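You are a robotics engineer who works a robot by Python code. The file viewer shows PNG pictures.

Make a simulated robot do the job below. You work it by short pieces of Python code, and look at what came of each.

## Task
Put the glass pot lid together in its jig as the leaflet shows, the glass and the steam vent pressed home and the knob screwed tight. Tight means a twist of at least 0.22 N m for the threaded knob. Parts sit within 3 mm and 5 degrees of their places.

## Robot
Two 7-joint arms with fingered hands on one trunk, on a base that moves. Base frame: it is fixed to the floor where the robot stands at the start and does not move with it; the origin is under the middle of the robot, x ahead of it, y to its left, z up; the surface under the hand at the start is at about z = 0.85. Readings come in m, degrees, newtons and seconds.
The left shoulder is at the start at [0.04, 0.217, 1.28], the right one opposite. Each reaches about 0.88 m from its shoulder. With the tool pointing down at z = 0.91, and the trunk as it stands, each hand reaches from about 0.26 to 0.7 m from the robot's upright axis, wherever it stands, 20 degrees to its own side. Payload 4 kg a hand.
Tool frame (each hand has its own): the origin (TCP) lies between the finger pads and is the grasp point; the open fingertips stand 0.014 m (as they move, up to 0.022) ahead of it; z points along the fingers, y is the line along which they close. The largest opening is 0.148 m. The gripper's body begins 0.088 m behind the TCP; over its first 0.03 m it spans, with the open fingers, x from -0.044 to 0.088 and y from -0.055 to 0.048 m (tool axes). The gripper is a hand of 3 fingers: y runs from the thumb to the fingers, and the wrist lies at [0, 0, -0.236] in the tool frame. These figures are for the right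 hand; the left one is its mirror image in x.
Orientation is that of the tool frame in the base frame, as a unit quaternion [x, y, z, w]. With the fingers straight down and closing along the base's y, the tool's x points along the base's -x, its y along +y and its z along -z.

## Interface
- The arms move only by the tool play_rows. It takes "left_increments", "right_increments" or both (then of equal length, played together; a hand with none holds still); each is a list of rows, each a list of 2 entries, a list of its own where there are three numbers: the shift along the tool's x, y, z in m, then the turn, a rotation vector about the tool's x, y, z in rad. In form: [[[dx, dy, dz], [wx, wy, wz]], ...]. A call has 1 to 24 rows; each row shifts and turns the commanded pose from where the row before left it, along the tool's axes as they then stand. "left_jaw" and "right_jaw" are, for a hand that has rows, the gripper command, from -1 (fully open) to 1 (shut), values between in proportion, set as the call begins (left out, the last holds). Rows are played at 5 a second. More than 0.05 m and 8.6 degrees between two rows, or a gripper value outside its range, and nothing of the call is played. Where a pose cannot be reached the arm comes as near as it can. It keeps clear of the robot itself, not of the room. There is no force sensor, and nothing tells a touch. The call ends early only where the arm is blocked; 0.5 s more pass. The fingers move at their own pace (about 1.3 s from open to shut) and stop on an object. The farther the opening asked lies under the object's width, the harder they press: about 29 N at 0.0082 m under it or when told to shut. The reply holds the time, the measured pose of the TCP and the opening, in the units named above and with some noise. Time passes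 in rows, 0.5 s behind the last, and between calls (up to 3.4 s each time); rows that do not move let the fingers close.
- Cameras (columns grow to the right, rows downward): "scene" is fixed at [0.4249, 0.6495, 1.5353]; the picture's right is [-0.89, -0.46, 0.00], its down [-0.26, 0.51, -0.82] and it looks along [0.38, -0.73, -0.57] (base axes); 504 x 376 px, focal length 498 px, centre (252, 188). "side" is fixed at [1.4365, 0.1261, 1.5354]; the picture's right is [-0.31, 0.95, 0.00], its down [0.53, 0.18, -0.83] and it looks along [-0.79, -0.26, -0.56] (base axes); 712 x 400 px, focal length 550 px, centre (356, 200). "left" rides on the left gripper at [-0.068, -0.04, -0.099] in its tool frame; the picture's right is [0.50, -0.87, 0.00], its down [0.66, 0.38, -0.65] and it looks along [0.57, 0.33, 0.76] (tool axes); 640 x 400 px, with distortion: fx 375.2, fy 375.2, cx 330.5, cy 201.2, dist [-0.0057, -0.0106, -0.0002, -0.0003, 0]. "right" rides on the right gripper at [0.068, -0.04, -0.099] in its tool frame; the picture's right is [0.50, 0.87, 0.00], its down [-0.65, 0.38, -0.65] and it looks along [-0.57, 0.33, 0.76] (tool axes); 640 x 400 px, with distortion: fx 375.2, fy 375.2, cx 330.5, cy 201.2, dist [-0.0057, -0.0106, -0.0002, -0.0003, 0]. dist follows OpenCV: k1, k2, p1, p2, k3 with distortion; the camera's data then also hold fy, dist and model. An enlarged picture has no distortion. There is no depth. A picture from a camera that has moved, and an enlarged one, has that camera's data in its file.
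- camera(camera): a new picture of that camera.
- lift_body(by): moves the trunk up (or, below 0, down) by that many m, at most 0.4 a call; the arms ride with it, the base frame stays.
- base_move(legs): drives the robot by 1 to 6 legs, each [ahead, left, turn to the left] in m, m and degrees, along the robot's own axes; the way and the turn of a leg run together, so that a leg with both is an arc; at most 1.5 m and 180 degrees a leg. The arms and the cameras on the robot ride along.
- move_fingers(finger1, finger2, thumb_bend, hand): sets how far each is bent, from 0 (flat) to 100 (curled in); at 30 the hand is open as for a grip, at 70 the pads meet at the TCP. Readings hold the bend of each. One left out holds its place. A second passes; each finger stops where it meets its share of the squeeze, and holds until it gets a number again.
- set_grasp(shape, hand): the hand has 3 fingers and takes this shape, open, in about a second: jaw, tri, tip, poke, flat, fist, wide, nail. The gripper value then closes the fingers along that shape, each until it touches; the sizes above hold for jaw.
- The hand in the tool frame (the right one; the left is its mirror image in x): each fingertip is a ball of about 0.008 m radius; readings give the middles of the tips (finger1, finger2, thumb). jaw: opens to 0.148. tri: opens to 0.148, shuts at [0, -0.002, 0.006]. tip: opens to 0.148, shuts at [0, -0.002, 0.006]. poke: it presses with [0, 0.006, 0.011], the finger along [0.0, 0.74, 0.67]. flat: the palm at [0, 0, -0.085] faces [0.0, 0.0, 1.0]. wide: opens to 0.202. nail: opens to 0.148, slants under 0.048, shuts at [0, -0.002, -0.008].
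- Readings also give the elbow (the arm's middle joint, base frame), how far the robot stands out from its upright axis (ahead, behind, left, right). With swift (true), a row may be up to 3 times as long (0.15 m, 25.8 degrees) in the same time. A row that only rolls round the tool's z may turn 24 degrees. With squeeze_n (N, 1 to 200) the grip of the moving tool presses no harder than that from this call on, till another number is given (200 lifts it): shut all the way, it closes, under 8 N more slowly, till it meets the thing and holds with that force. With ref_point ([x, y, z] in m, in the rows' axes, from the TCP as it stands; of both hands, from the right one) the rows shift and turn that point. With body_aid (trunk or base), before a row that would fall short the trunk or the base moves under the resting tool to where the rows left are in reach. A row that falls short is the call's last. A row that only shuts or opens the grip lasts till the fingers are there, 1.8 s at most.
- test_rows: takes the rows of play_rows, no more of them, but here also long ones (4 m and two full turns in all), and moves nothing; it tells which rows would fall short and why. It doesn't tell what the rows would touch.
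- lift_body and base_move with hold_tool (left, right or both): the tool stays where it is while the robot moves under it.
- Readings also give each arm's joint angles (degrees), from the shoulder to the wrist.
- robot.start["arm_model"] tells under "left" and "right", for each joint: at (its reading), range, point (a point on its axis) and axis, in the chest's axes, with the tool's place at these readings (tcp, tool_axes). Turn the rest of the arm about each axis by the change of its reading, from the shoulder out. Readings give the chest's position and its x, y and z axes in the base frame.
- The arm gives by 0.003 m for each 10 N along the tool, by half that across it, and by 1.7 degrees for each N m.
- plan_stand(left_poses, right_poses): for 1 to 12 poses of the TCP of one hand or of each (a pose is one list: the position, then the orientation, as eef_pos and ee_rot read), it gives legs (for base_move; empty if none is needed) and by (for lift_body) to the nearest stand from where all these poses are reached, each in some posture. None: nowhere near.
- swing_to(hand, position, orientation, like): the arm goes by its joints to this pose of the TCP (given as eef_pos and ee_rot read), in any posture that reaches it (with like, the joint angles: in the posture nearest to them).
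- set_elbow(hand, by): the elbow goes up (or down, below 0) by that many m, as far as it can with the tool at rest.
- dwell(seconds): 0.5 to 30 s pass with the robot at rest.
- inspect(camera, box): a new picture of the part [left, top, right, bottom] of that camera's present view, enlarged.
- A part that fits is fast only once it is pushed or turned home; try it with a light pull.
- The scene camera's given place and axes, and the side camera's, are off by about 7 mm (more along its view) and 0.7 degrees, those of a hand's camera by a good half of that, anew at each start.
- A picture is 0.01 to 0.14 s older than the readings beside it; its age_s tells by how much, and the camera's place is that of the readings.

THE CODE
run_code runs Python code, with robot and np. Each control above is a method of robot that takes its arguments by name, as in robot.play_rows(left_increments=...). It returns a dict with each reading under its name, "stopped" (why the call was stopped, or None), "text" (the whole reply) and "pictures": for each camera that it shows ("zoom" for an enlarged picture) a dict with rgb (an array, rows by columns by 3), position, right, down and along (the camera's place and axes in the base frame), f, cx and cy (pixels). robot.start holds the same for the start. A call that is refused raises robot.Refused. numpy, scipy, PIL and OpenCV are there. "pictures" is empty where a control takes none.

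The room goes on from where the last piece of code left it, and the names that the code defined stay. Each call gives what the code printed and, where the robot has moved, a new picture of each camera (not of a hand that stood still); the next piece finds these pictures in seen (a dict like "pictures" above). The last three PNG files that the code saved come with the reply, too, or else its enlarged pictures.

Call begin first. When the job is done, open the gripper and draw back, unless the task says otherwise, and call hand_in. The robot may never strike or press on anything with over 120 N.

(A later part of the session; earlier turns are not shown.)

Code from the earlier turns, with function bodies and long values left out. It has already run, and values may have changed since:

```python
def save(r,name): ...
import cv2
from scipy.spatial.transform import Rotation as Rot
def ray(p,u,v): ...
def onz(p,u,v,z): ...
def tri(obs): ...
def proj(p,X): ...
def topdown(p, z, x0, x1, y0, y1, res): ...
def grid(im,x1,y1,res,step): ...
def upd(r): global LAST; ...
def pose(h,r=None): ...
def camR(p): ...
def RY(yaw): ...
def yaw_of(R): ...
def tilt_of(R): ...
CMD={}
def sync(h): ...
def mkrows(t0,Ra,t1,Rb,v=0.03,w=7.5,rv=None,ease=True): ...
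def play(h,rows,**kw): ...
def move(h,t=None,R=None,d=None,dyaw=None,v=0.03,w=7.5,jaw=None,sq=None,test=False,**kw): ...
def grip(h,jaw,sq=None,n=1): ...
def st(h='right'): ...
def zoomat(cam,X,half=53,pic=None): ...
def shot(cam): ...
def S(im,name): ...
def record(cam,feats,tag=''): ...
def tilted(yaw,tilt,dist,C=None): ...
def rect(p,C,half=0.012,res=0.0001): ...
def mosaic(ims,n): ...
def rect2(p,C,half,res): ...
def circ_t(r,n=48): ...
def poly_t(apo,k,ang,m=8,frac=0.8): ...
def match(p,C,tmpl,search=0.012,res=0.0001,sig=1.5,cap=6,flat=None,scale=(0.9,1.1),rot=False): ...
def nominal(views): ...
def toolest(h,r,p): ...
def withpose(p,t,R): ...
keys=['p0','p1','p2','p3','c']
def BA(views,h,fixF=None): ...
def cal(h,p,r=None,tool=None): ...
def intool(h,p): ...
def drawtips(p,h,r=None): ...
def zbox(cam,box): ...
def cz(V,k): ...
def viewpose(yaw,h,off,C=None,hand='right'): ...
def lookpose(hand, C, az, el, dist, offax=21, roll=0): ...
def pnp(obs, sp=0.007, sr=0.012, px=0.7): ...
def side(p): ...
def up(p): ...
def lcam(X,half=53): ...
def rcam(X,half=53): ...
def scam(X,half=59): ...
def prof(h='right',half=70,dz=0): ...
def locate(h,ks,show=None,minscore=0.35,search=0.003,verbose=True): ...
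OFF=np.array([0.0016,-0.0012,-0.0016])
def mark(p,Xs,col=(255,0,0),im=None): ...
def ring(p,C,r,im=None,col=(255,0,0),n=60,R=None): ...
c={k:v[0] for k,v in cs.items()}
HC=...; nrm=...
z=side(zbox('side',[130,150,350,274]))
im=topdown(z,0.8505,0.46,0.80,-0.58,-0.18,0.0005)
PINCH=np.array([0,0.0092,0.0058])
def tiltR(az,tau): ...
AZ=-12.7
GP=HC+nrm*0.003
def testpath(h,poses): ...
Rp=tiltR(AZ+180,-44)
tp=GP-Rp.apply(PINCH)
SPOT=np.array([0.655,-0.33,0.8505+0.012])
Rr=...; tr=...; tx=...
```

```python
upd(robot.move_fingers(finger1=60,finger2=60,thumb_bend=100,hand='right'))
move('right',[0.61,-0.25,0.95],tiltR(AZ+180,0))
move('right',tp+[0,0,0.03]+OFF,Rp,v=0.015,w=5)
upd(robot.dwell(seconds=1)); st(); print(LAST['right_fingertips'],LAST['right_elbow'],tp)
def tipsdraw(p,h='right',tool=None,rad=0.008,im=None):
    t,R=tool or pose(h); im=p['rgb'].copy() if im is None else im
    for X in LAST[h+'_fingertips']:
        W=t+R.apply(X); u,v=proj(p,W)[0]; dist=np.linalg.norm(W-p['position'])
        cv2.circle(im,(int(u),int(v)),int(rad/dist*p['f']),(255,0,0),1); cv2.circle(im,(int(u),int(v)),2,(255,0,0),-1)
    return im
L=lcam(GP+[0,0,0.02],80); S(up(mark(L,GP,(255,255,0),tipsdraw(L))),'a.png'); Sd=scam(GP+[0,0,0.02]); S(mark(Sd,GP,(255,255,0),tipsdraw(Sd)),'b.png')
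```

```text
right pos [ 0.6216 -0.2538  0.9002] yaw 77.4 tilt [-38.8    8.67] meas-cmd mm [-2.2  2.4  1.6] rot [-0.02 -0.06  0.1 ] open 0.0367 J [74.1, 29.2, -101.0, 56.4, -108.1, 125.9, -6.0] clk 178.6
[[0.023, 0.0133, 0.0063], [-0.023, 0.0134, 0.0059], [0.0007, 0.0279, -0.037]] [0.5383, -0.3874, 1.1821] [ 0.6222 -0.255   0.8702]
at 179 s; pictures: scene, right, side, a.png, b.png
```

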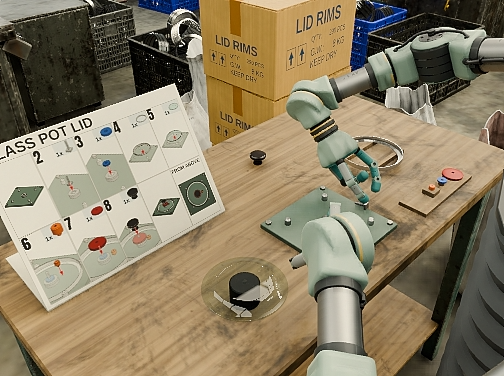

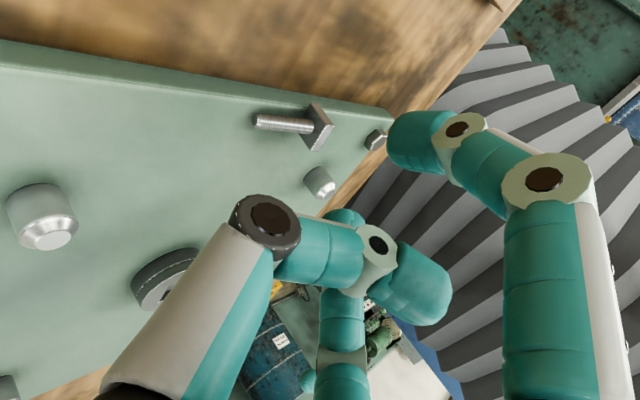

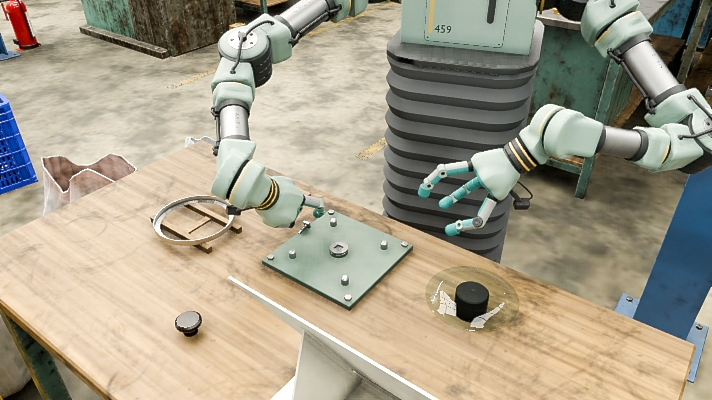

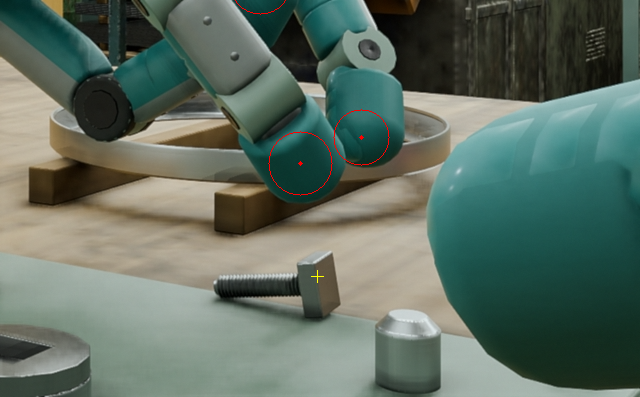

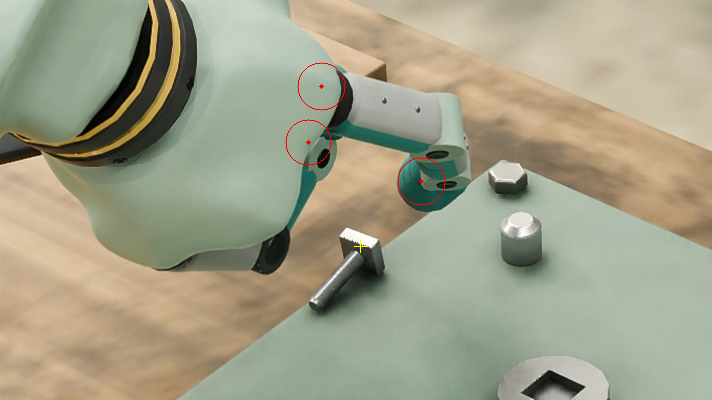

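```python
def meas(h='right'):
    upd(robot.dwell(seconds=0.5)); return cal(h,shot(h))['tool']
t,R=meas(); e=tp+[0,0,0.03]-t; print(e*1000)
move('right',d=e+[0,0,-0.024],v=0.006)
t,R=meas(); e=tp+[0,0,0.006]-t; print(e*1000)
move('right',d=e*0.7+[0,0,-0.0052],v=0.003)
upd(robot.move_fingers(finger1=62,finger2=62,hand='right'))
t,R=meas(); print((tp-t)*1000); st(); print(LAST['right_fingertips'])
L=lcam(GP+[0,0,0.005]); S(up(mark(L,GP,(255,255,0),tipsdraw(L,tool=(t,R)))),'a.png'); Sd=scam(GP+[0,0,0.005]); S(mark(Sd,GP,(255,255,0),tipsdraw(Sd,tool=(t,R))),'b.png')
z=rcam(GP,70); S(mark(z,t+R.apply(PINCH),(0,255,0),mark(z,list(c.values()),(255,255,0),tipsdraw(z,tool=z['tool']))),'c.png')
```

```text
[ 0.3609 -1.5207  0.0797]
[-0.2739  1.0767 -0.2616]
[ 0.9967 -0.0073 -0.6086]
right pos [ 0.6213 -0.2549  0.8703] yaw 77.4 tilt [-38.8    8.67] meas-cmd mm [-2.7  2.   1. ] rot [-0.02 -0.06  0.1 ] open 0.0355 J [71.3, 26.9, -101.4, 51.3, -108.0, 123.8, -8.0] clk 184.0
[[0.0195, 0.012, 0.0066], [-0.0204, 0.0123, 0.006], [0.0007, 0.0279, -0.037]]
at 184 s; pictures: scene, right, side, a.png, b.png, c.png
```

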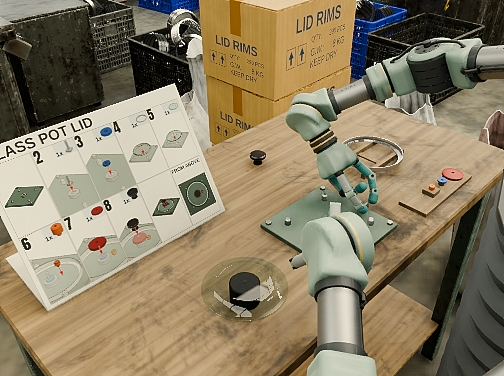

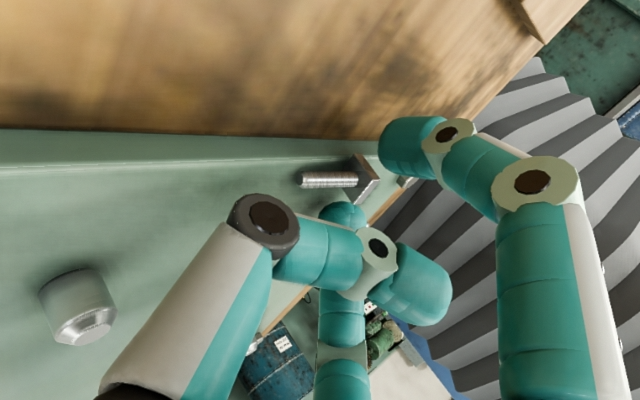

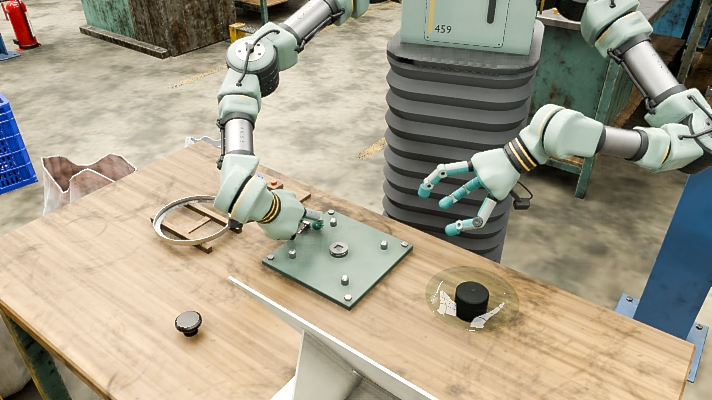

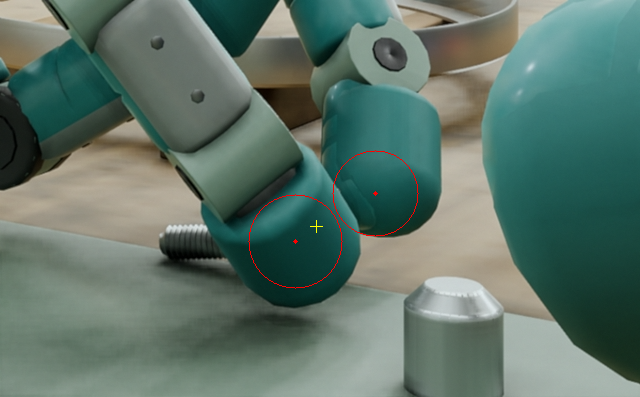

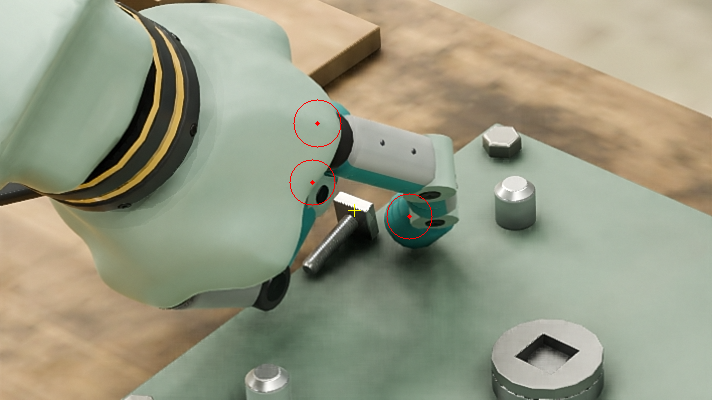

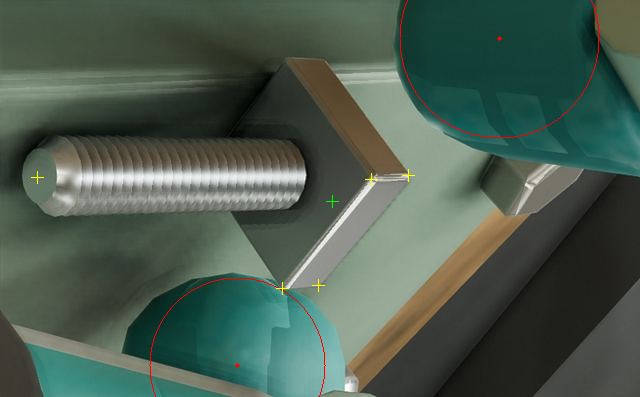

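```python
move('right',d=[0.0009,0,-0.0003])
ims=[]
for b in (64,66.8):
    upd(robot.move_fingers(finger1=b,finger2=b,hand='right')); t,R=meas(); print((tp-t)*1000,LAST['right_fingertips'],LAST['right_bend'])
    z=rcam(GP,70); ims.append(mark(z,t+R.apply(PINCH),(0,255,0),mark(z,list(c.values()),(255,255,0),tipsdraw(z,tool=z['tool']))))
    Sd=scam(GP+[0,0,0.005]); ims.append(mark(Sd,GP,(255,255,0),tipsdraw(Sd,tool=(t,R))))
S(mosaic(ims,2),'a.png')
```

```text
[0.4066 0.3903 0.3595] [[0.0163, 0.0096, 0.0057], [-0.0169, 0.0103, 0.0058], [0.0007, 0.0279, -0.037]] [64.0, 64.0, 99.0]
[-1.0107 -1.1037 -0.3876] [[0.0129, 0.0083, 0.0061], [-0.0132, 0.0089, 0.0082], [0.0007, 0.0279, -0.037]] [66.0, 65.0, 100.0]
at 188 s; pictures: scene, side, a.png
```

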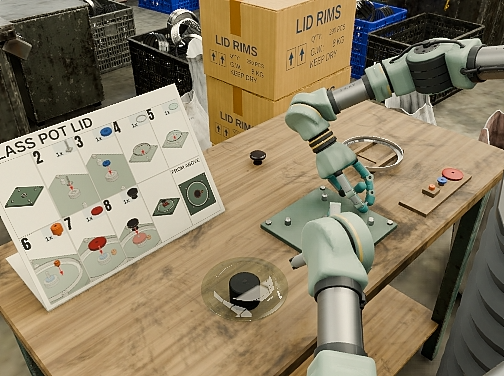

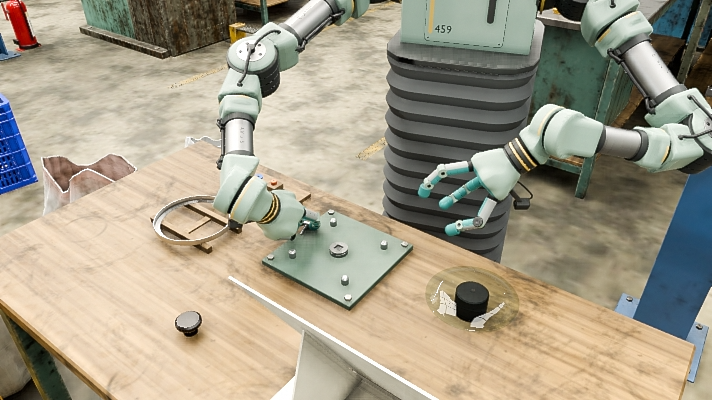

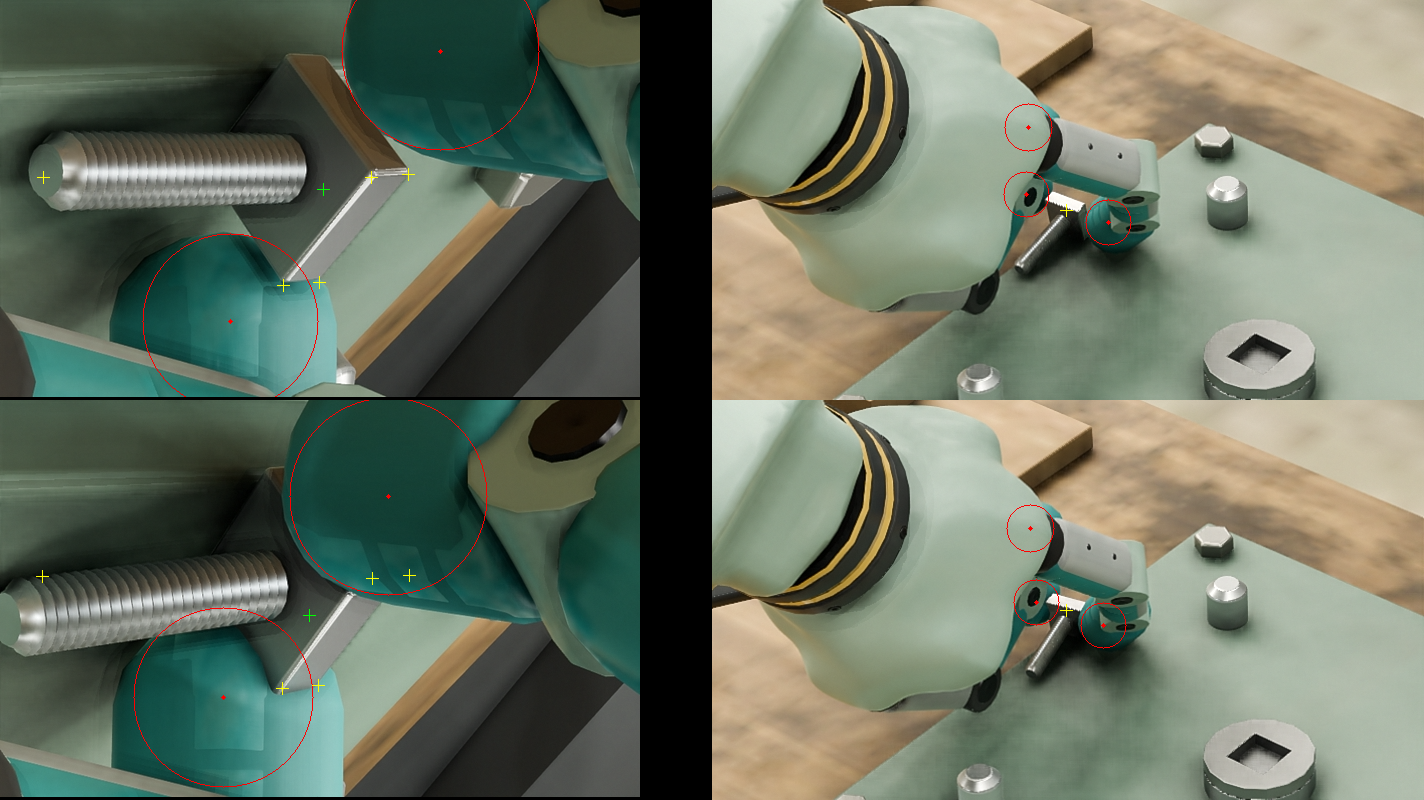

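```python
move('right',d=[0,0.002,0.008],v=0.003)
ims=[]
for i in range(2):
    t,R=meas(); print(t,LAST['right_fingertips'],LAST['right_bend'])
    z=cal('right',zbox('right',[280,135,420,223])); ims.append(tipsdraw(z,tool=z['tool']))
    ims.append(up(lcam(GP+[0,0,0.008])))
    if i==0: upd(robot.dwell(seconds=6))
S(mosaic(ims,2),'a.png'); S(scam(GP+[0,0,0.008]),'b.png')
```

```text
[ 0.6229 -0.2524  0.8793] [[0.0145, 0.0079, 0.0054], [-0.0124, 0.0071, 0.0082], [0.0007, 0.0279, -0.037]] [66.0, 65.0, 100.0]
[ 0.6229 -0.2523  0.8792] [[0.0145, 0.0079, 0.0054], [-0.0124, 0.0071, 0.0082], [0.0007, 0.0279, -0.037]] [66.0, 65.0, 100.0]
at 196 s; pictures: scene, right, side, a.png, b.png
```

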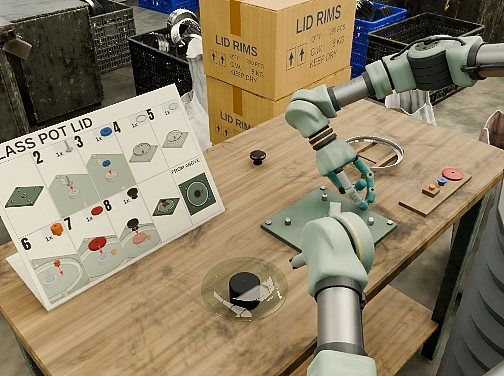

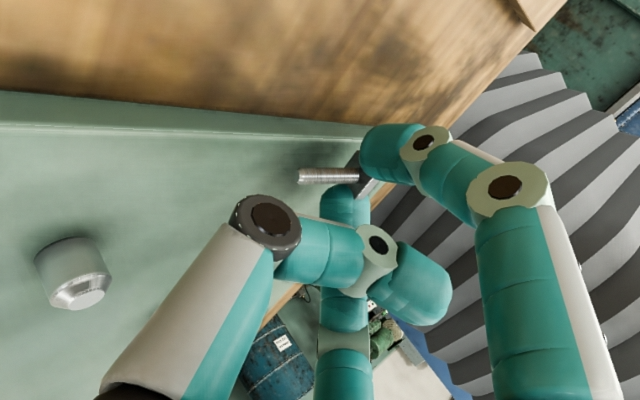

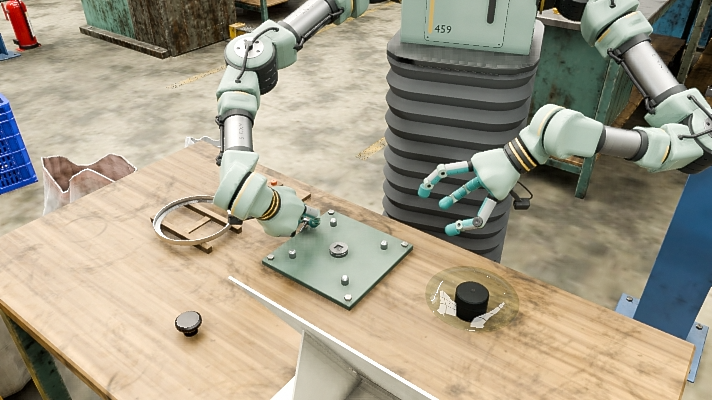

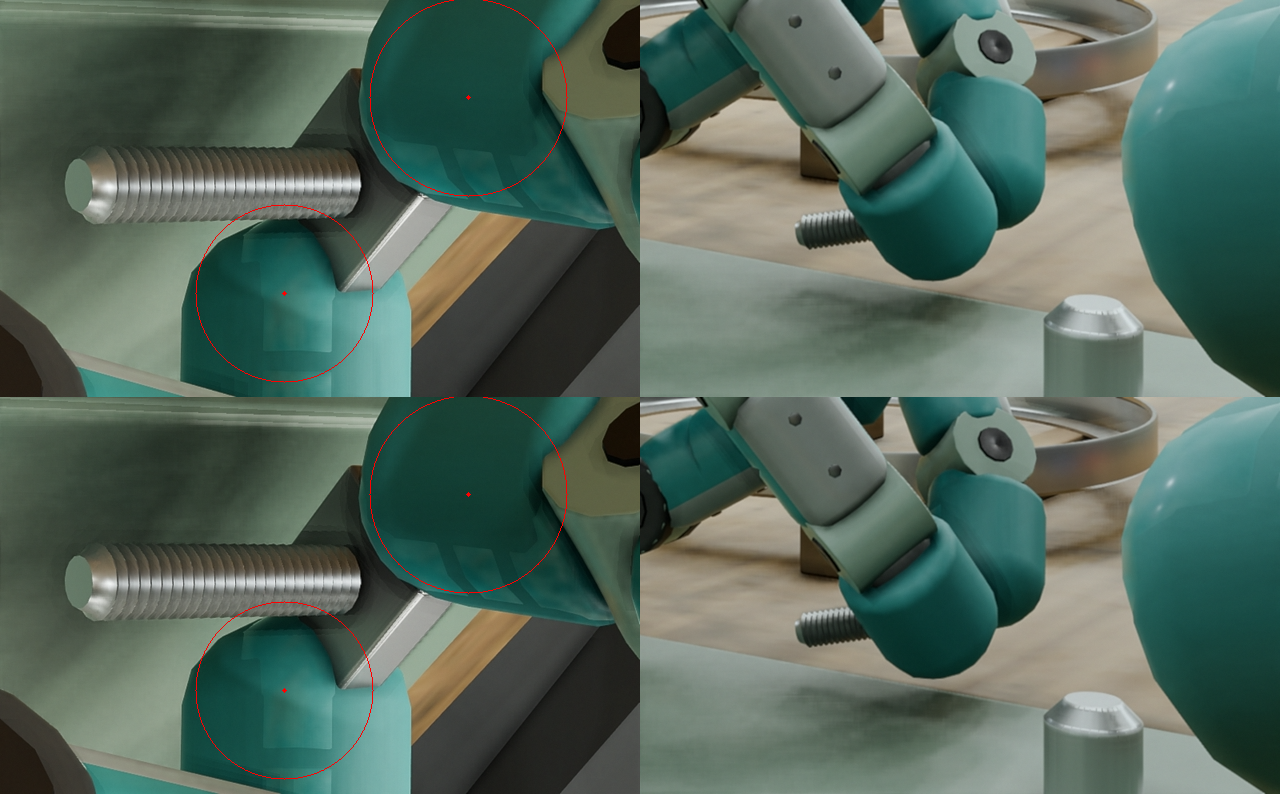

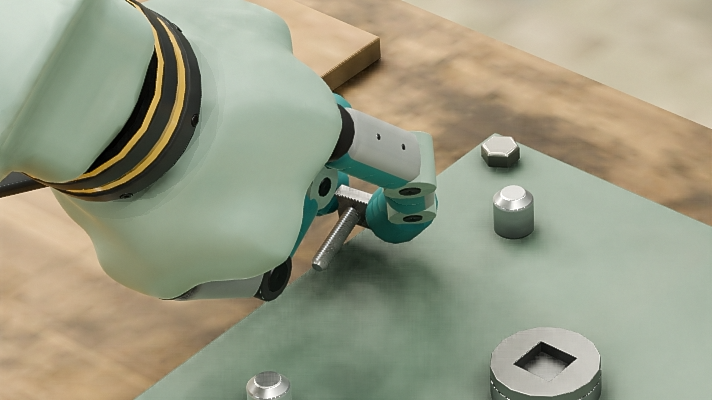

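```python
SPOT=np.array([0.645,-0.325,0.8505])
move('right',d=[0,0,0.012],v=0.006)
R1=tiltR(AZ+180,0); move('right',np.array([0.62,-0.26,0.897])-R1.apply(PINCH)+OFF,R1,v=0.008,w=3)
R1=tiltR(210,0); move('right',SPOT+[0,0,0.04]-R1.apply(PINCH)+OFF,R1,v=0.008,w=4)
Rr=tiltR(210,48); tr=SPOT+[0,0,0.03]-Rr.apply(PINCH)+OFF
tx=move('right',tr,Rr,test=True); print(tx)
if tx.startswith('every'): move('right',tr,Rr,v=0.008,w=3)
t,R=meas(); st(); Pw=t+R.apply(PINCH); print(Pw,LAST['right_fingertips'])
z=cal('right',zbox('right',[280,135,420,223])); S(z,'c.png')
L=lcam(Pw); S(up(L),'a.png'); Sd=scam(Pw); S(Sd,'b.png')
```

```text
every row is in reach
right fingertips at the last pose, as now bent (base frame): [[0.652, -0.336, 0.881], [0.641, -0.313, 0.88], [0.605, -0.348, 0.896]]
right pos [ 0.6454 -0.3244  0.8914] yaw 120.1 tilt [36.72 21.48] meas-cmd mm [-2.8  0.9  1.8] rot [0.2  0.18 0.08] open 0.0357 J [37.5, 73.5, -75.1, 116.7, -163.5, 26.4, 39.7] clk 209.7
[ 0.6435 -0.3253  0.88  ] [[0.0145, 0.0079, 0.0054], [-0.0124, 0.0071, 0.0082], [0.0007, 0.0279, -0.037]]
at 210 s; pictures: scene, right, side, c.png, a.png, b.png
```

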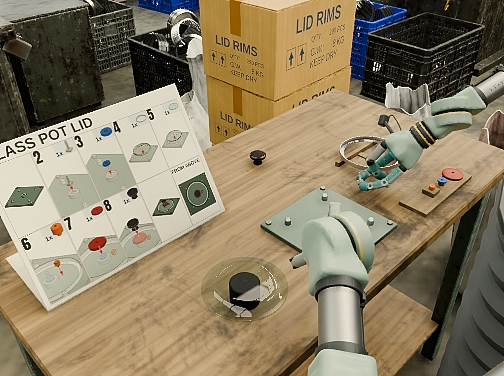

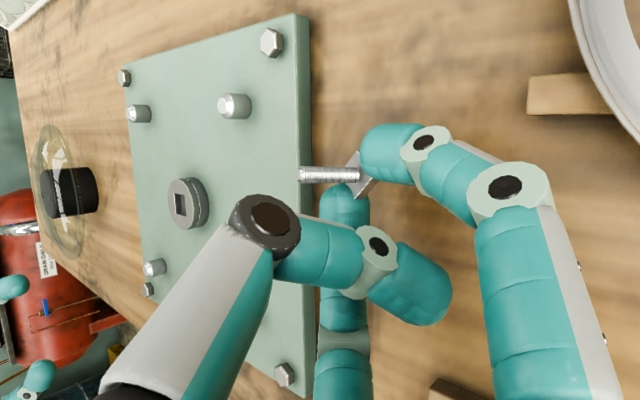

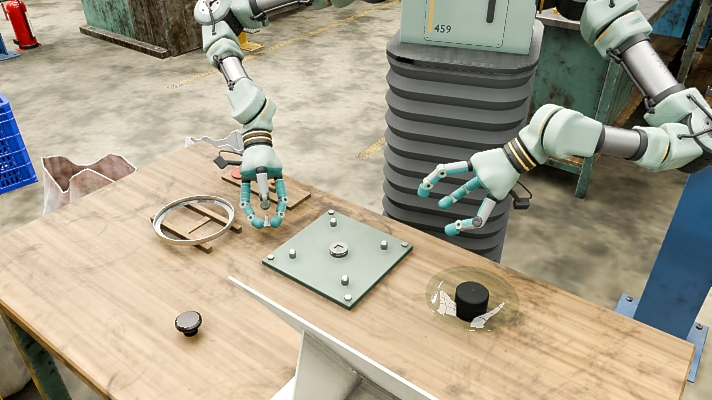

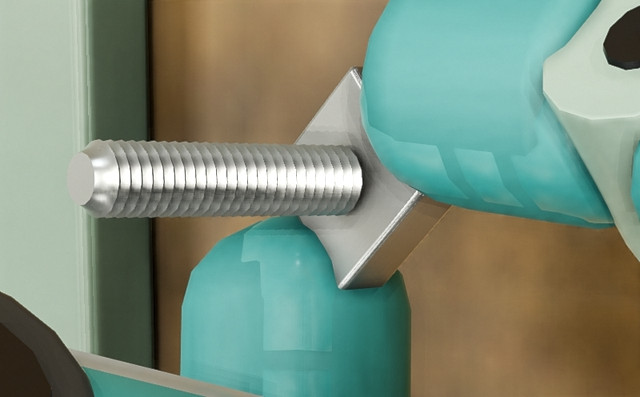

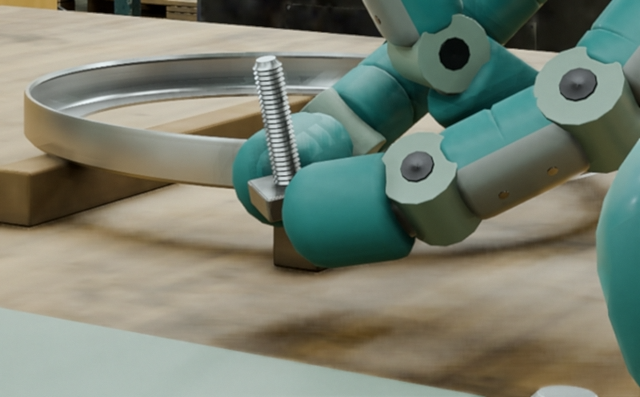

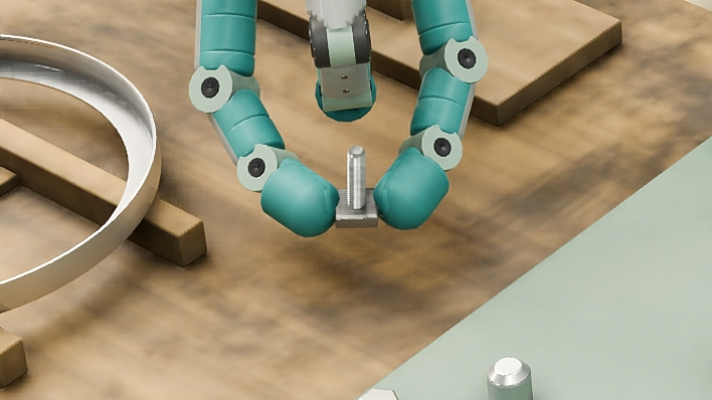

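```python
Rr=tiltR(222,49); tr=SPOT+[0,0,0.018]-Rr.apply(PINCH)+OFF
tx=move('right',tr,Rr,test=True); print(tx)
if tx.startswith('every'): move('right',tr,Rr,v=0.004,w=3)
t,R=meas(); st(); Pw=t+R.apply(PINCH); print(Pw)
ims=[up(lcam(Pw))]
move('right',d=[0,0,0.8505+0.0125-Pw[2]],v=0.002)
t,R=meas(); st(); Pw2=t+R.apply(PINCH); print(Pw2,LAST['right_fingertips'])
ims.append(up(lcam(Pw))); S(mosaic(ims,2),'a.png'); S(scam(Pw2),'b.png')
```

```text
every row is in reach
right fingertips at the last pose, as now bent (base frame): [[0.655, -0.335, 0.869], [0.638, -0.314, 0.868], [0.611, -0.355, 0.883]]
right pos [ 0.6453 -0.3232  0.8792] yaw 132.0 tilt [31.89 29.14] meas-cmd mm [-2.5  1.9  1.6] rot [ 0.32  0.38 -0.01] open 0.0355 J [57.5, 73.1, -99.4, 108.2, -127.5, 7.8, 9.9] clk 212.7
[ 0.6439 -0.3241  0.8682]
right pos [ 0.6453 -0.3226  0.8742] yaw 132.0 tilt [31.89 29.14] meas-cmd mm [-2.5  2.5  1.7] rot [ 0.32  0.38 -0.01] open 0.0355 J [56.6, 72.7, -98.9, 107.5, -127.7, 7.4, 10.0] clk 214.7
[ 0.6443 -0.3239  0.8637] [[0.0145, 0.0079, 0.0054], [-0.0124, 0.0071, 0.0082], [0.0007, 0.0279, -0.037]]
at 215 s; pictures: scene, right, side, a.png, b.png
```

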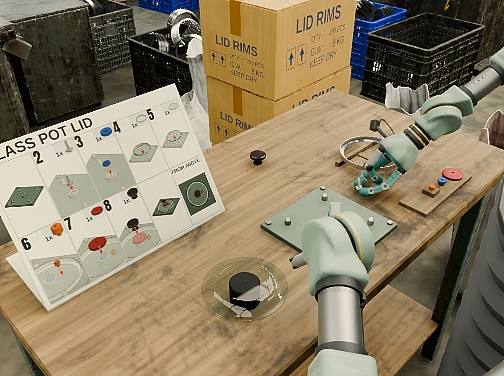

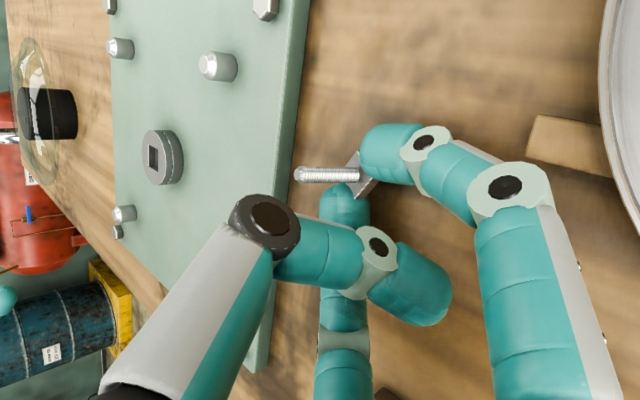

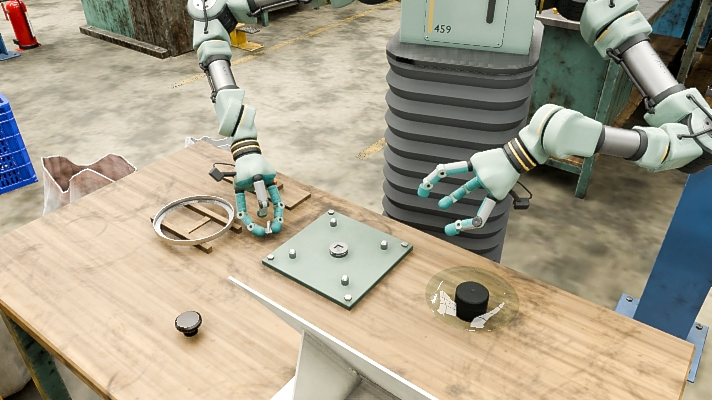

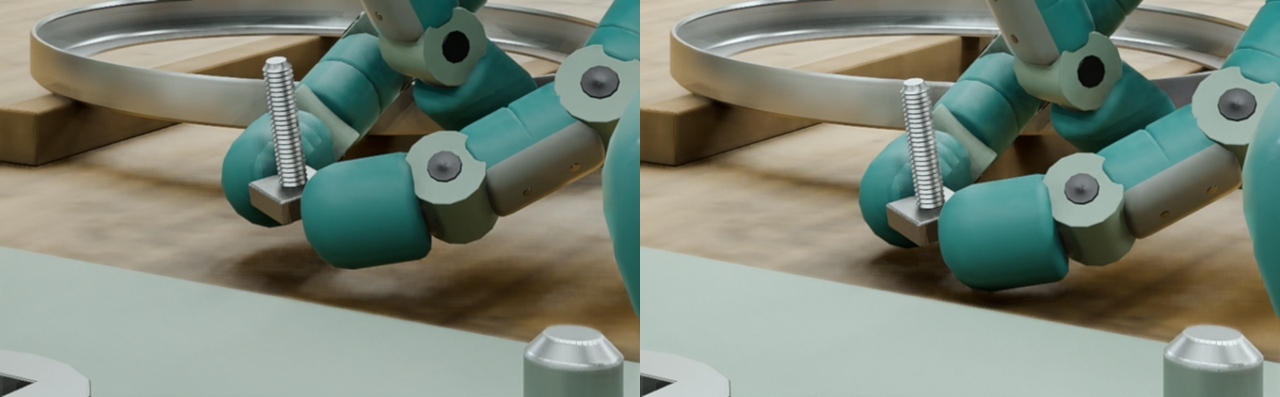

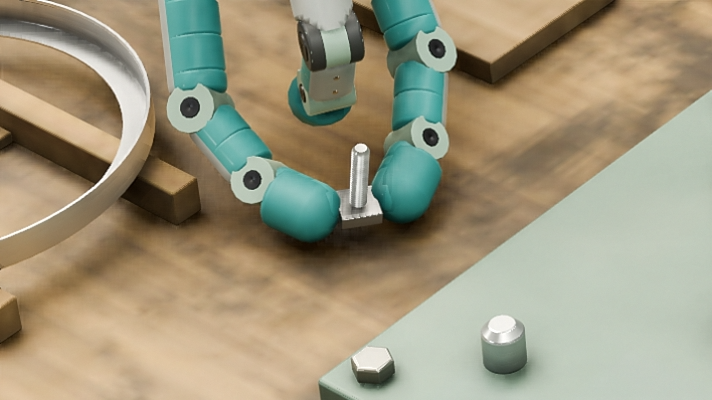

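```python
move('right',d=[0,0,-0.0015],v=0.002)
ims=[]
for b in (65.0,64.4,63.8,63.0):
    upd(robot.move_fingers(finger1=b,finger2=b,hand='right')); print(b,LAST['right_fingertips'][:2],LAST['right_eef_pos'])
    ims.append(up(lcam(Pw2)))
S(mosaic(ims,2),'a.png'); S(scam(Pw2),'b.png')
```

```text
65.0 [[0.0155, 0.0065, 0.0065], [-0.0124, 0.0071, 0.0082]] [0.6454, -0.3235, 0.8728]
64.4 [[0.0168, 0.0087, 0.0064], [-0.016, 0.0101, 0.0069]] [0.6455, -0.3235, 0.8729]
63.8 [[0.0186, 0.0102, 0.0063], [-0.0177, 0.0118, 0.0058]] [0.6454, -0.3235, 0.8729]
63.0 [[0.0186, 0.0102, 0.0063], [-0.0177, 0.0118, 0.0058]] [0.6455, -0.3235, 0.8729]
at 219 s; pictures: scene, side, a.png, b.png
```

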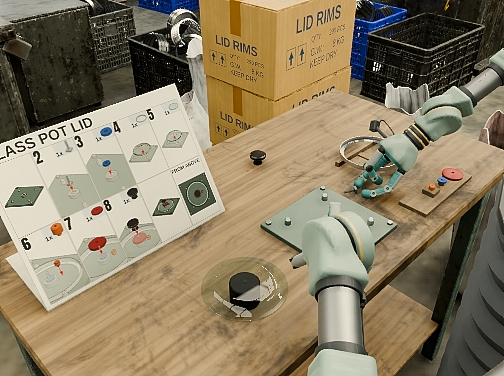

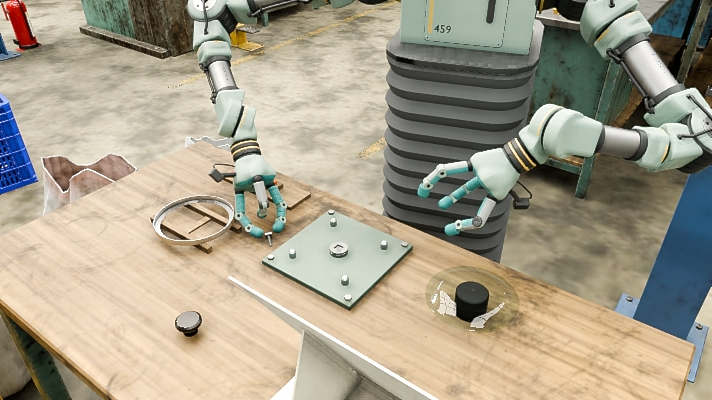

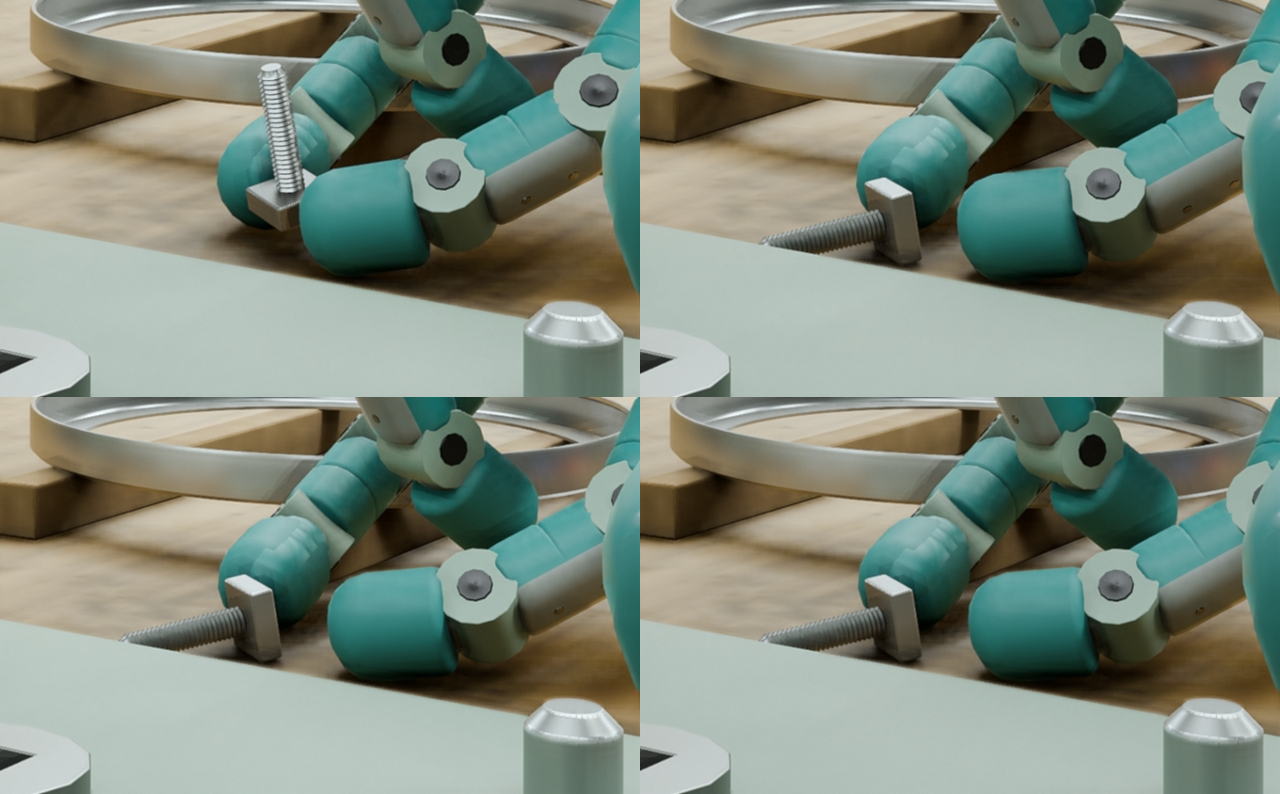

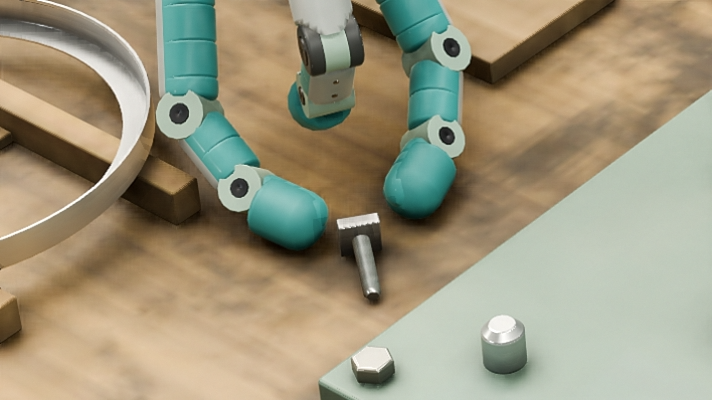

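```python
C=onz(scam(Pw2),365,250,0.857); print(C)
upd(robot.move_fingers(finger1=61,finger2=61,hand='right'))
move('right',d=[-0.01,-0.008,0.05],v=0.01)
move('right',[0.63,-0.32,0.95],RY(130),v=0.02,w=5)
upd(robot.set_grasp(shape='jaw',hand='right'))
SV=[];BV=[];BAR=np.array([0.655,-0.39,0.8625])
for yaw,h,off in [(170,0.085,0.02),(80,0.085,0.02),(-10,0.085,0.02)]:
    t,R=viewpose(yaw,h,off,C+[0,-0.02,0])
    tx=move('right',t,R,test=True)
    if not tx.startswith('every'): print(yaw,tx); continue
    move('right',t,R); tool=locate('right',keys); pf=cal('right',shot('right'),tool=tool)
    SV.append(cal('right',zoomat('right',C,pic=pf),tool=tool))
    z=zoomat('right',BAR,70,pic=pf)
    if z is not None: BV.append(cal('right',z,tool=tool))
SV.append(scam(C)); BV.append(scam(BAR))
S(mosaic([z['rgb'] for z in SV],2),'a.png'); S(mosaic([z['rgb'] for z in BV],2),'b.png')
```

```text
[ 0.6615 -0.3137  0.857 ]
no features
right located [ 0.6672 -0.3513  0.9435] yaw 80.18 tilt [-0.03  0.01] vs reading mm [ 0.08  0.8  -0.12] [('p0', np.float64(0.46)), ('p1', np.float64(0.45)), ('p3', np.float64(0.6)), ('c', np.float64(0.78))] res px 1.3
right located [ 0.6403 -0.3395  0.9439] yaw -10.01 tilt [-0.01  0.35] vs reading mm [-0.25  0.03 -0.18] [('p3', np.float64(0.66))] res px 0.1
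at 237 s; pictures: scene, right, side, a.png, b.png
```

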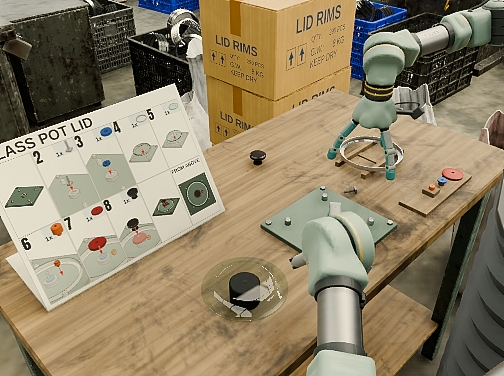

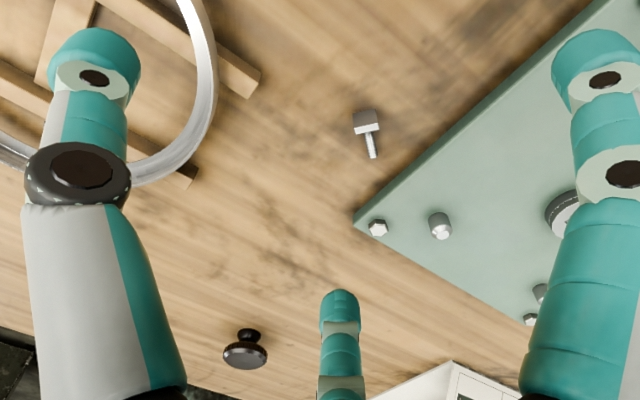

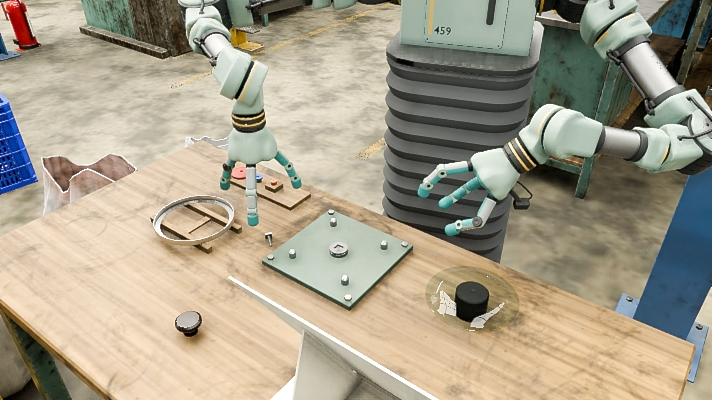

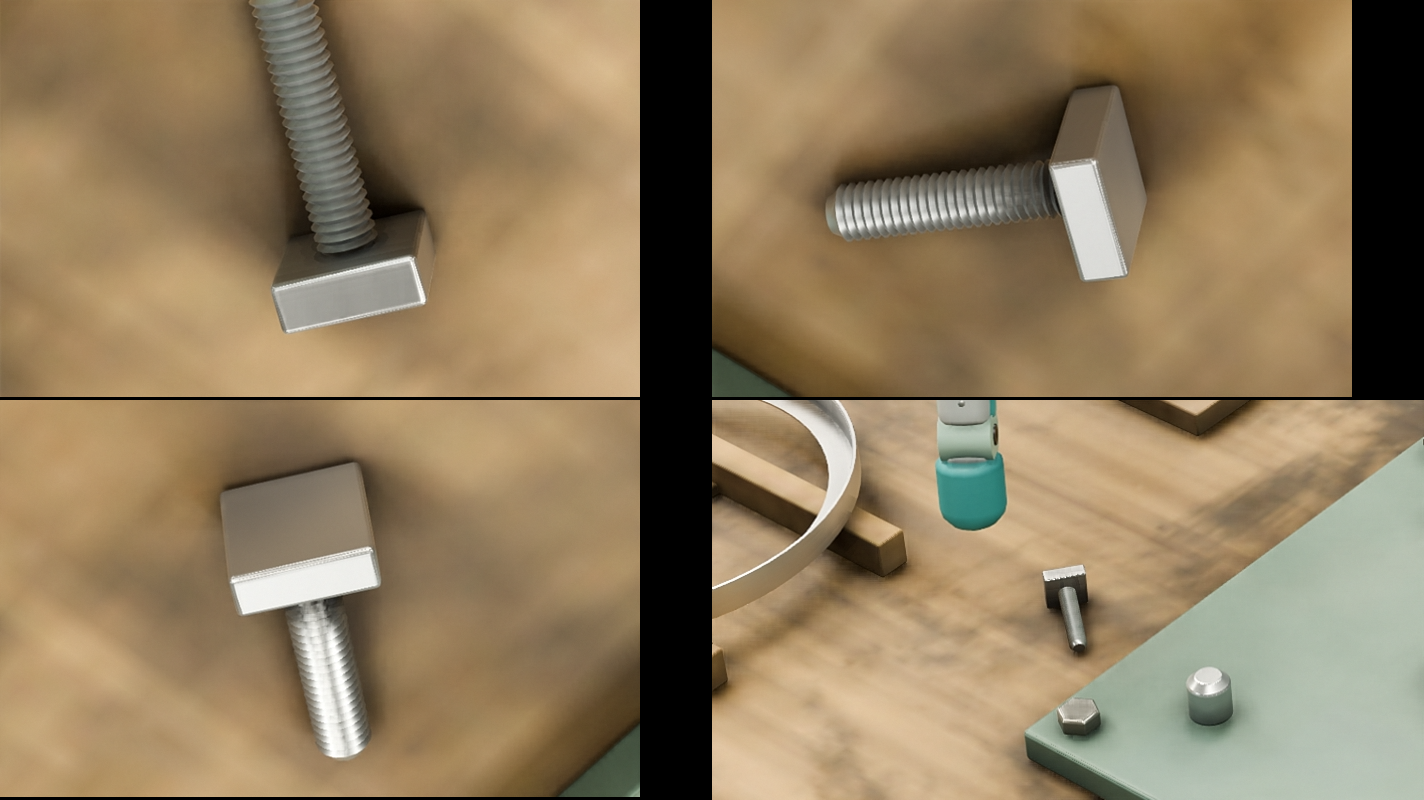

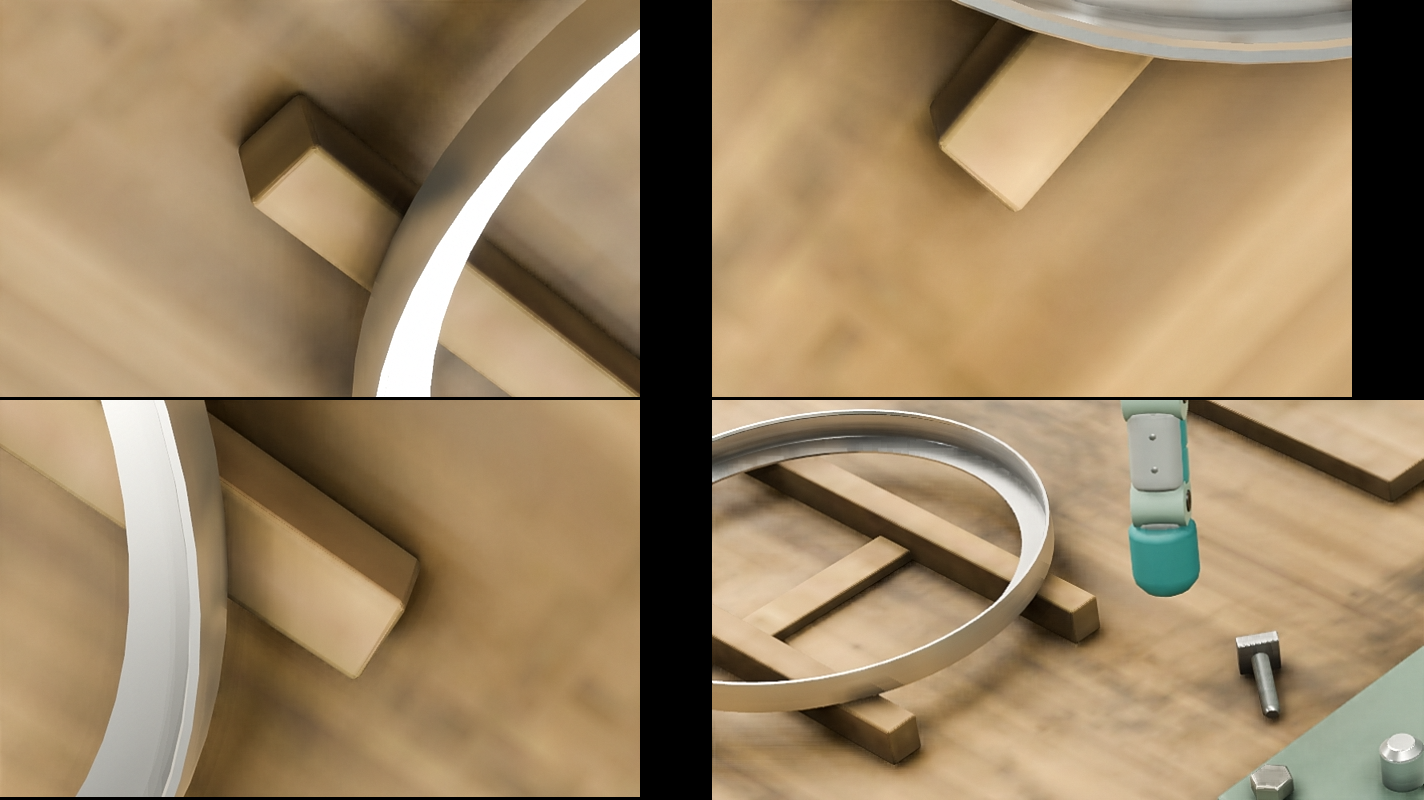

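```python
v1,v2,v3,v4=SV
cs={'to':tri([(v1,415,257),(v2,1051-712,164),(v3,240,215)]),'bo':tri([(v1,425,304),(v2,1096-712,161),(v3,230,178)]),
    'bi':tri([(v1,284,332),(v2,1127-712,276),(v3,373,148)]),'ti':tri([(v1,273,288),(v2,1082-712,280),(v3,381,186)]),
    'tip':tri([(v4,1080-712,249),(v2,830-712,212)])}
def screwpose(cs):
    for k in cs: print(k,cs[k])
    c={k:v[0] for k,v in cs.items()}
    topc=(c['to']+c['bo']+c['bi']+c['ti'])/4
    wd=(c['ti']+c['bi']-c['to']-c['bo'])/2; wd/=np.linalg.norm(wd)
    az=np.degrees(np.arctan2(wd[1],wd[0]))-90; el=np.radians(-8.9)
    ax=np.array([np.cos(np.radians(az))*np.cos(el),np.sin(np.radians(az))*np.cos(el),np.sin(el)])
    nrm=np.cross(ax,wd); HC=topc-nrm*0.0068
    print('HC',HC,'az',az)
    return c,HC,az,nrm
c,HC,AZ,nrm=screwpose(cs)
b1=tri([(BV[0],316,147),(BV[1],941-712,145),(BV[2],356,278)]); b2=tri([(BV[0],254,205),(BV[1],1018-712,211),(BV[2],403,208)])
print(b1,b2,np.linalg.norm(b1[0]-b2[0]))
BEND=(b1[0]+b2[0])/2; bdir=np.array([np.cos(np.radians(252)),np.sin(np.radians(252)),0])
print(BEND)
S(mosaic([rect2(b,BEND+bdir*0.012,0.025,0.0001)[0] for b in BV[:3]],3),'a.png')
```

```text
to (array([ 0.6625, -0.3226,  0.8643]), [0.0005, 0.0002, 0.0004])
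bo (array([ 0.6587, -0.325 ,  0.8651]), [0.0005, 0.0003, 0.0003])
bi (array([ 0.6513, -0.3138,  0.8649]), [0.0005, 0.0002, 0.0003])
ti (array([ 0.655 , -0.3114,  0.8644]), [0.0006, 0.0002, 0.0005])
tip (array([ 0.6793, -0.3025,  0.853 ]), [0.0003, 0.0003])
HC [ 0.656  -0.3188  0.8579] az 33.58234044809261
(array([ 0.6626, -0.3842,  0.8642]), [0.0006, 0.0003, 0.0003]) (array([ 0.6521, -0.3809,  0.8646]), [0.0005, 0.0002, 0.0004]) 0.011062034910753618
[ 0.6573 -0.3826  0.8644]
at 237 s; pictures: a.png
```

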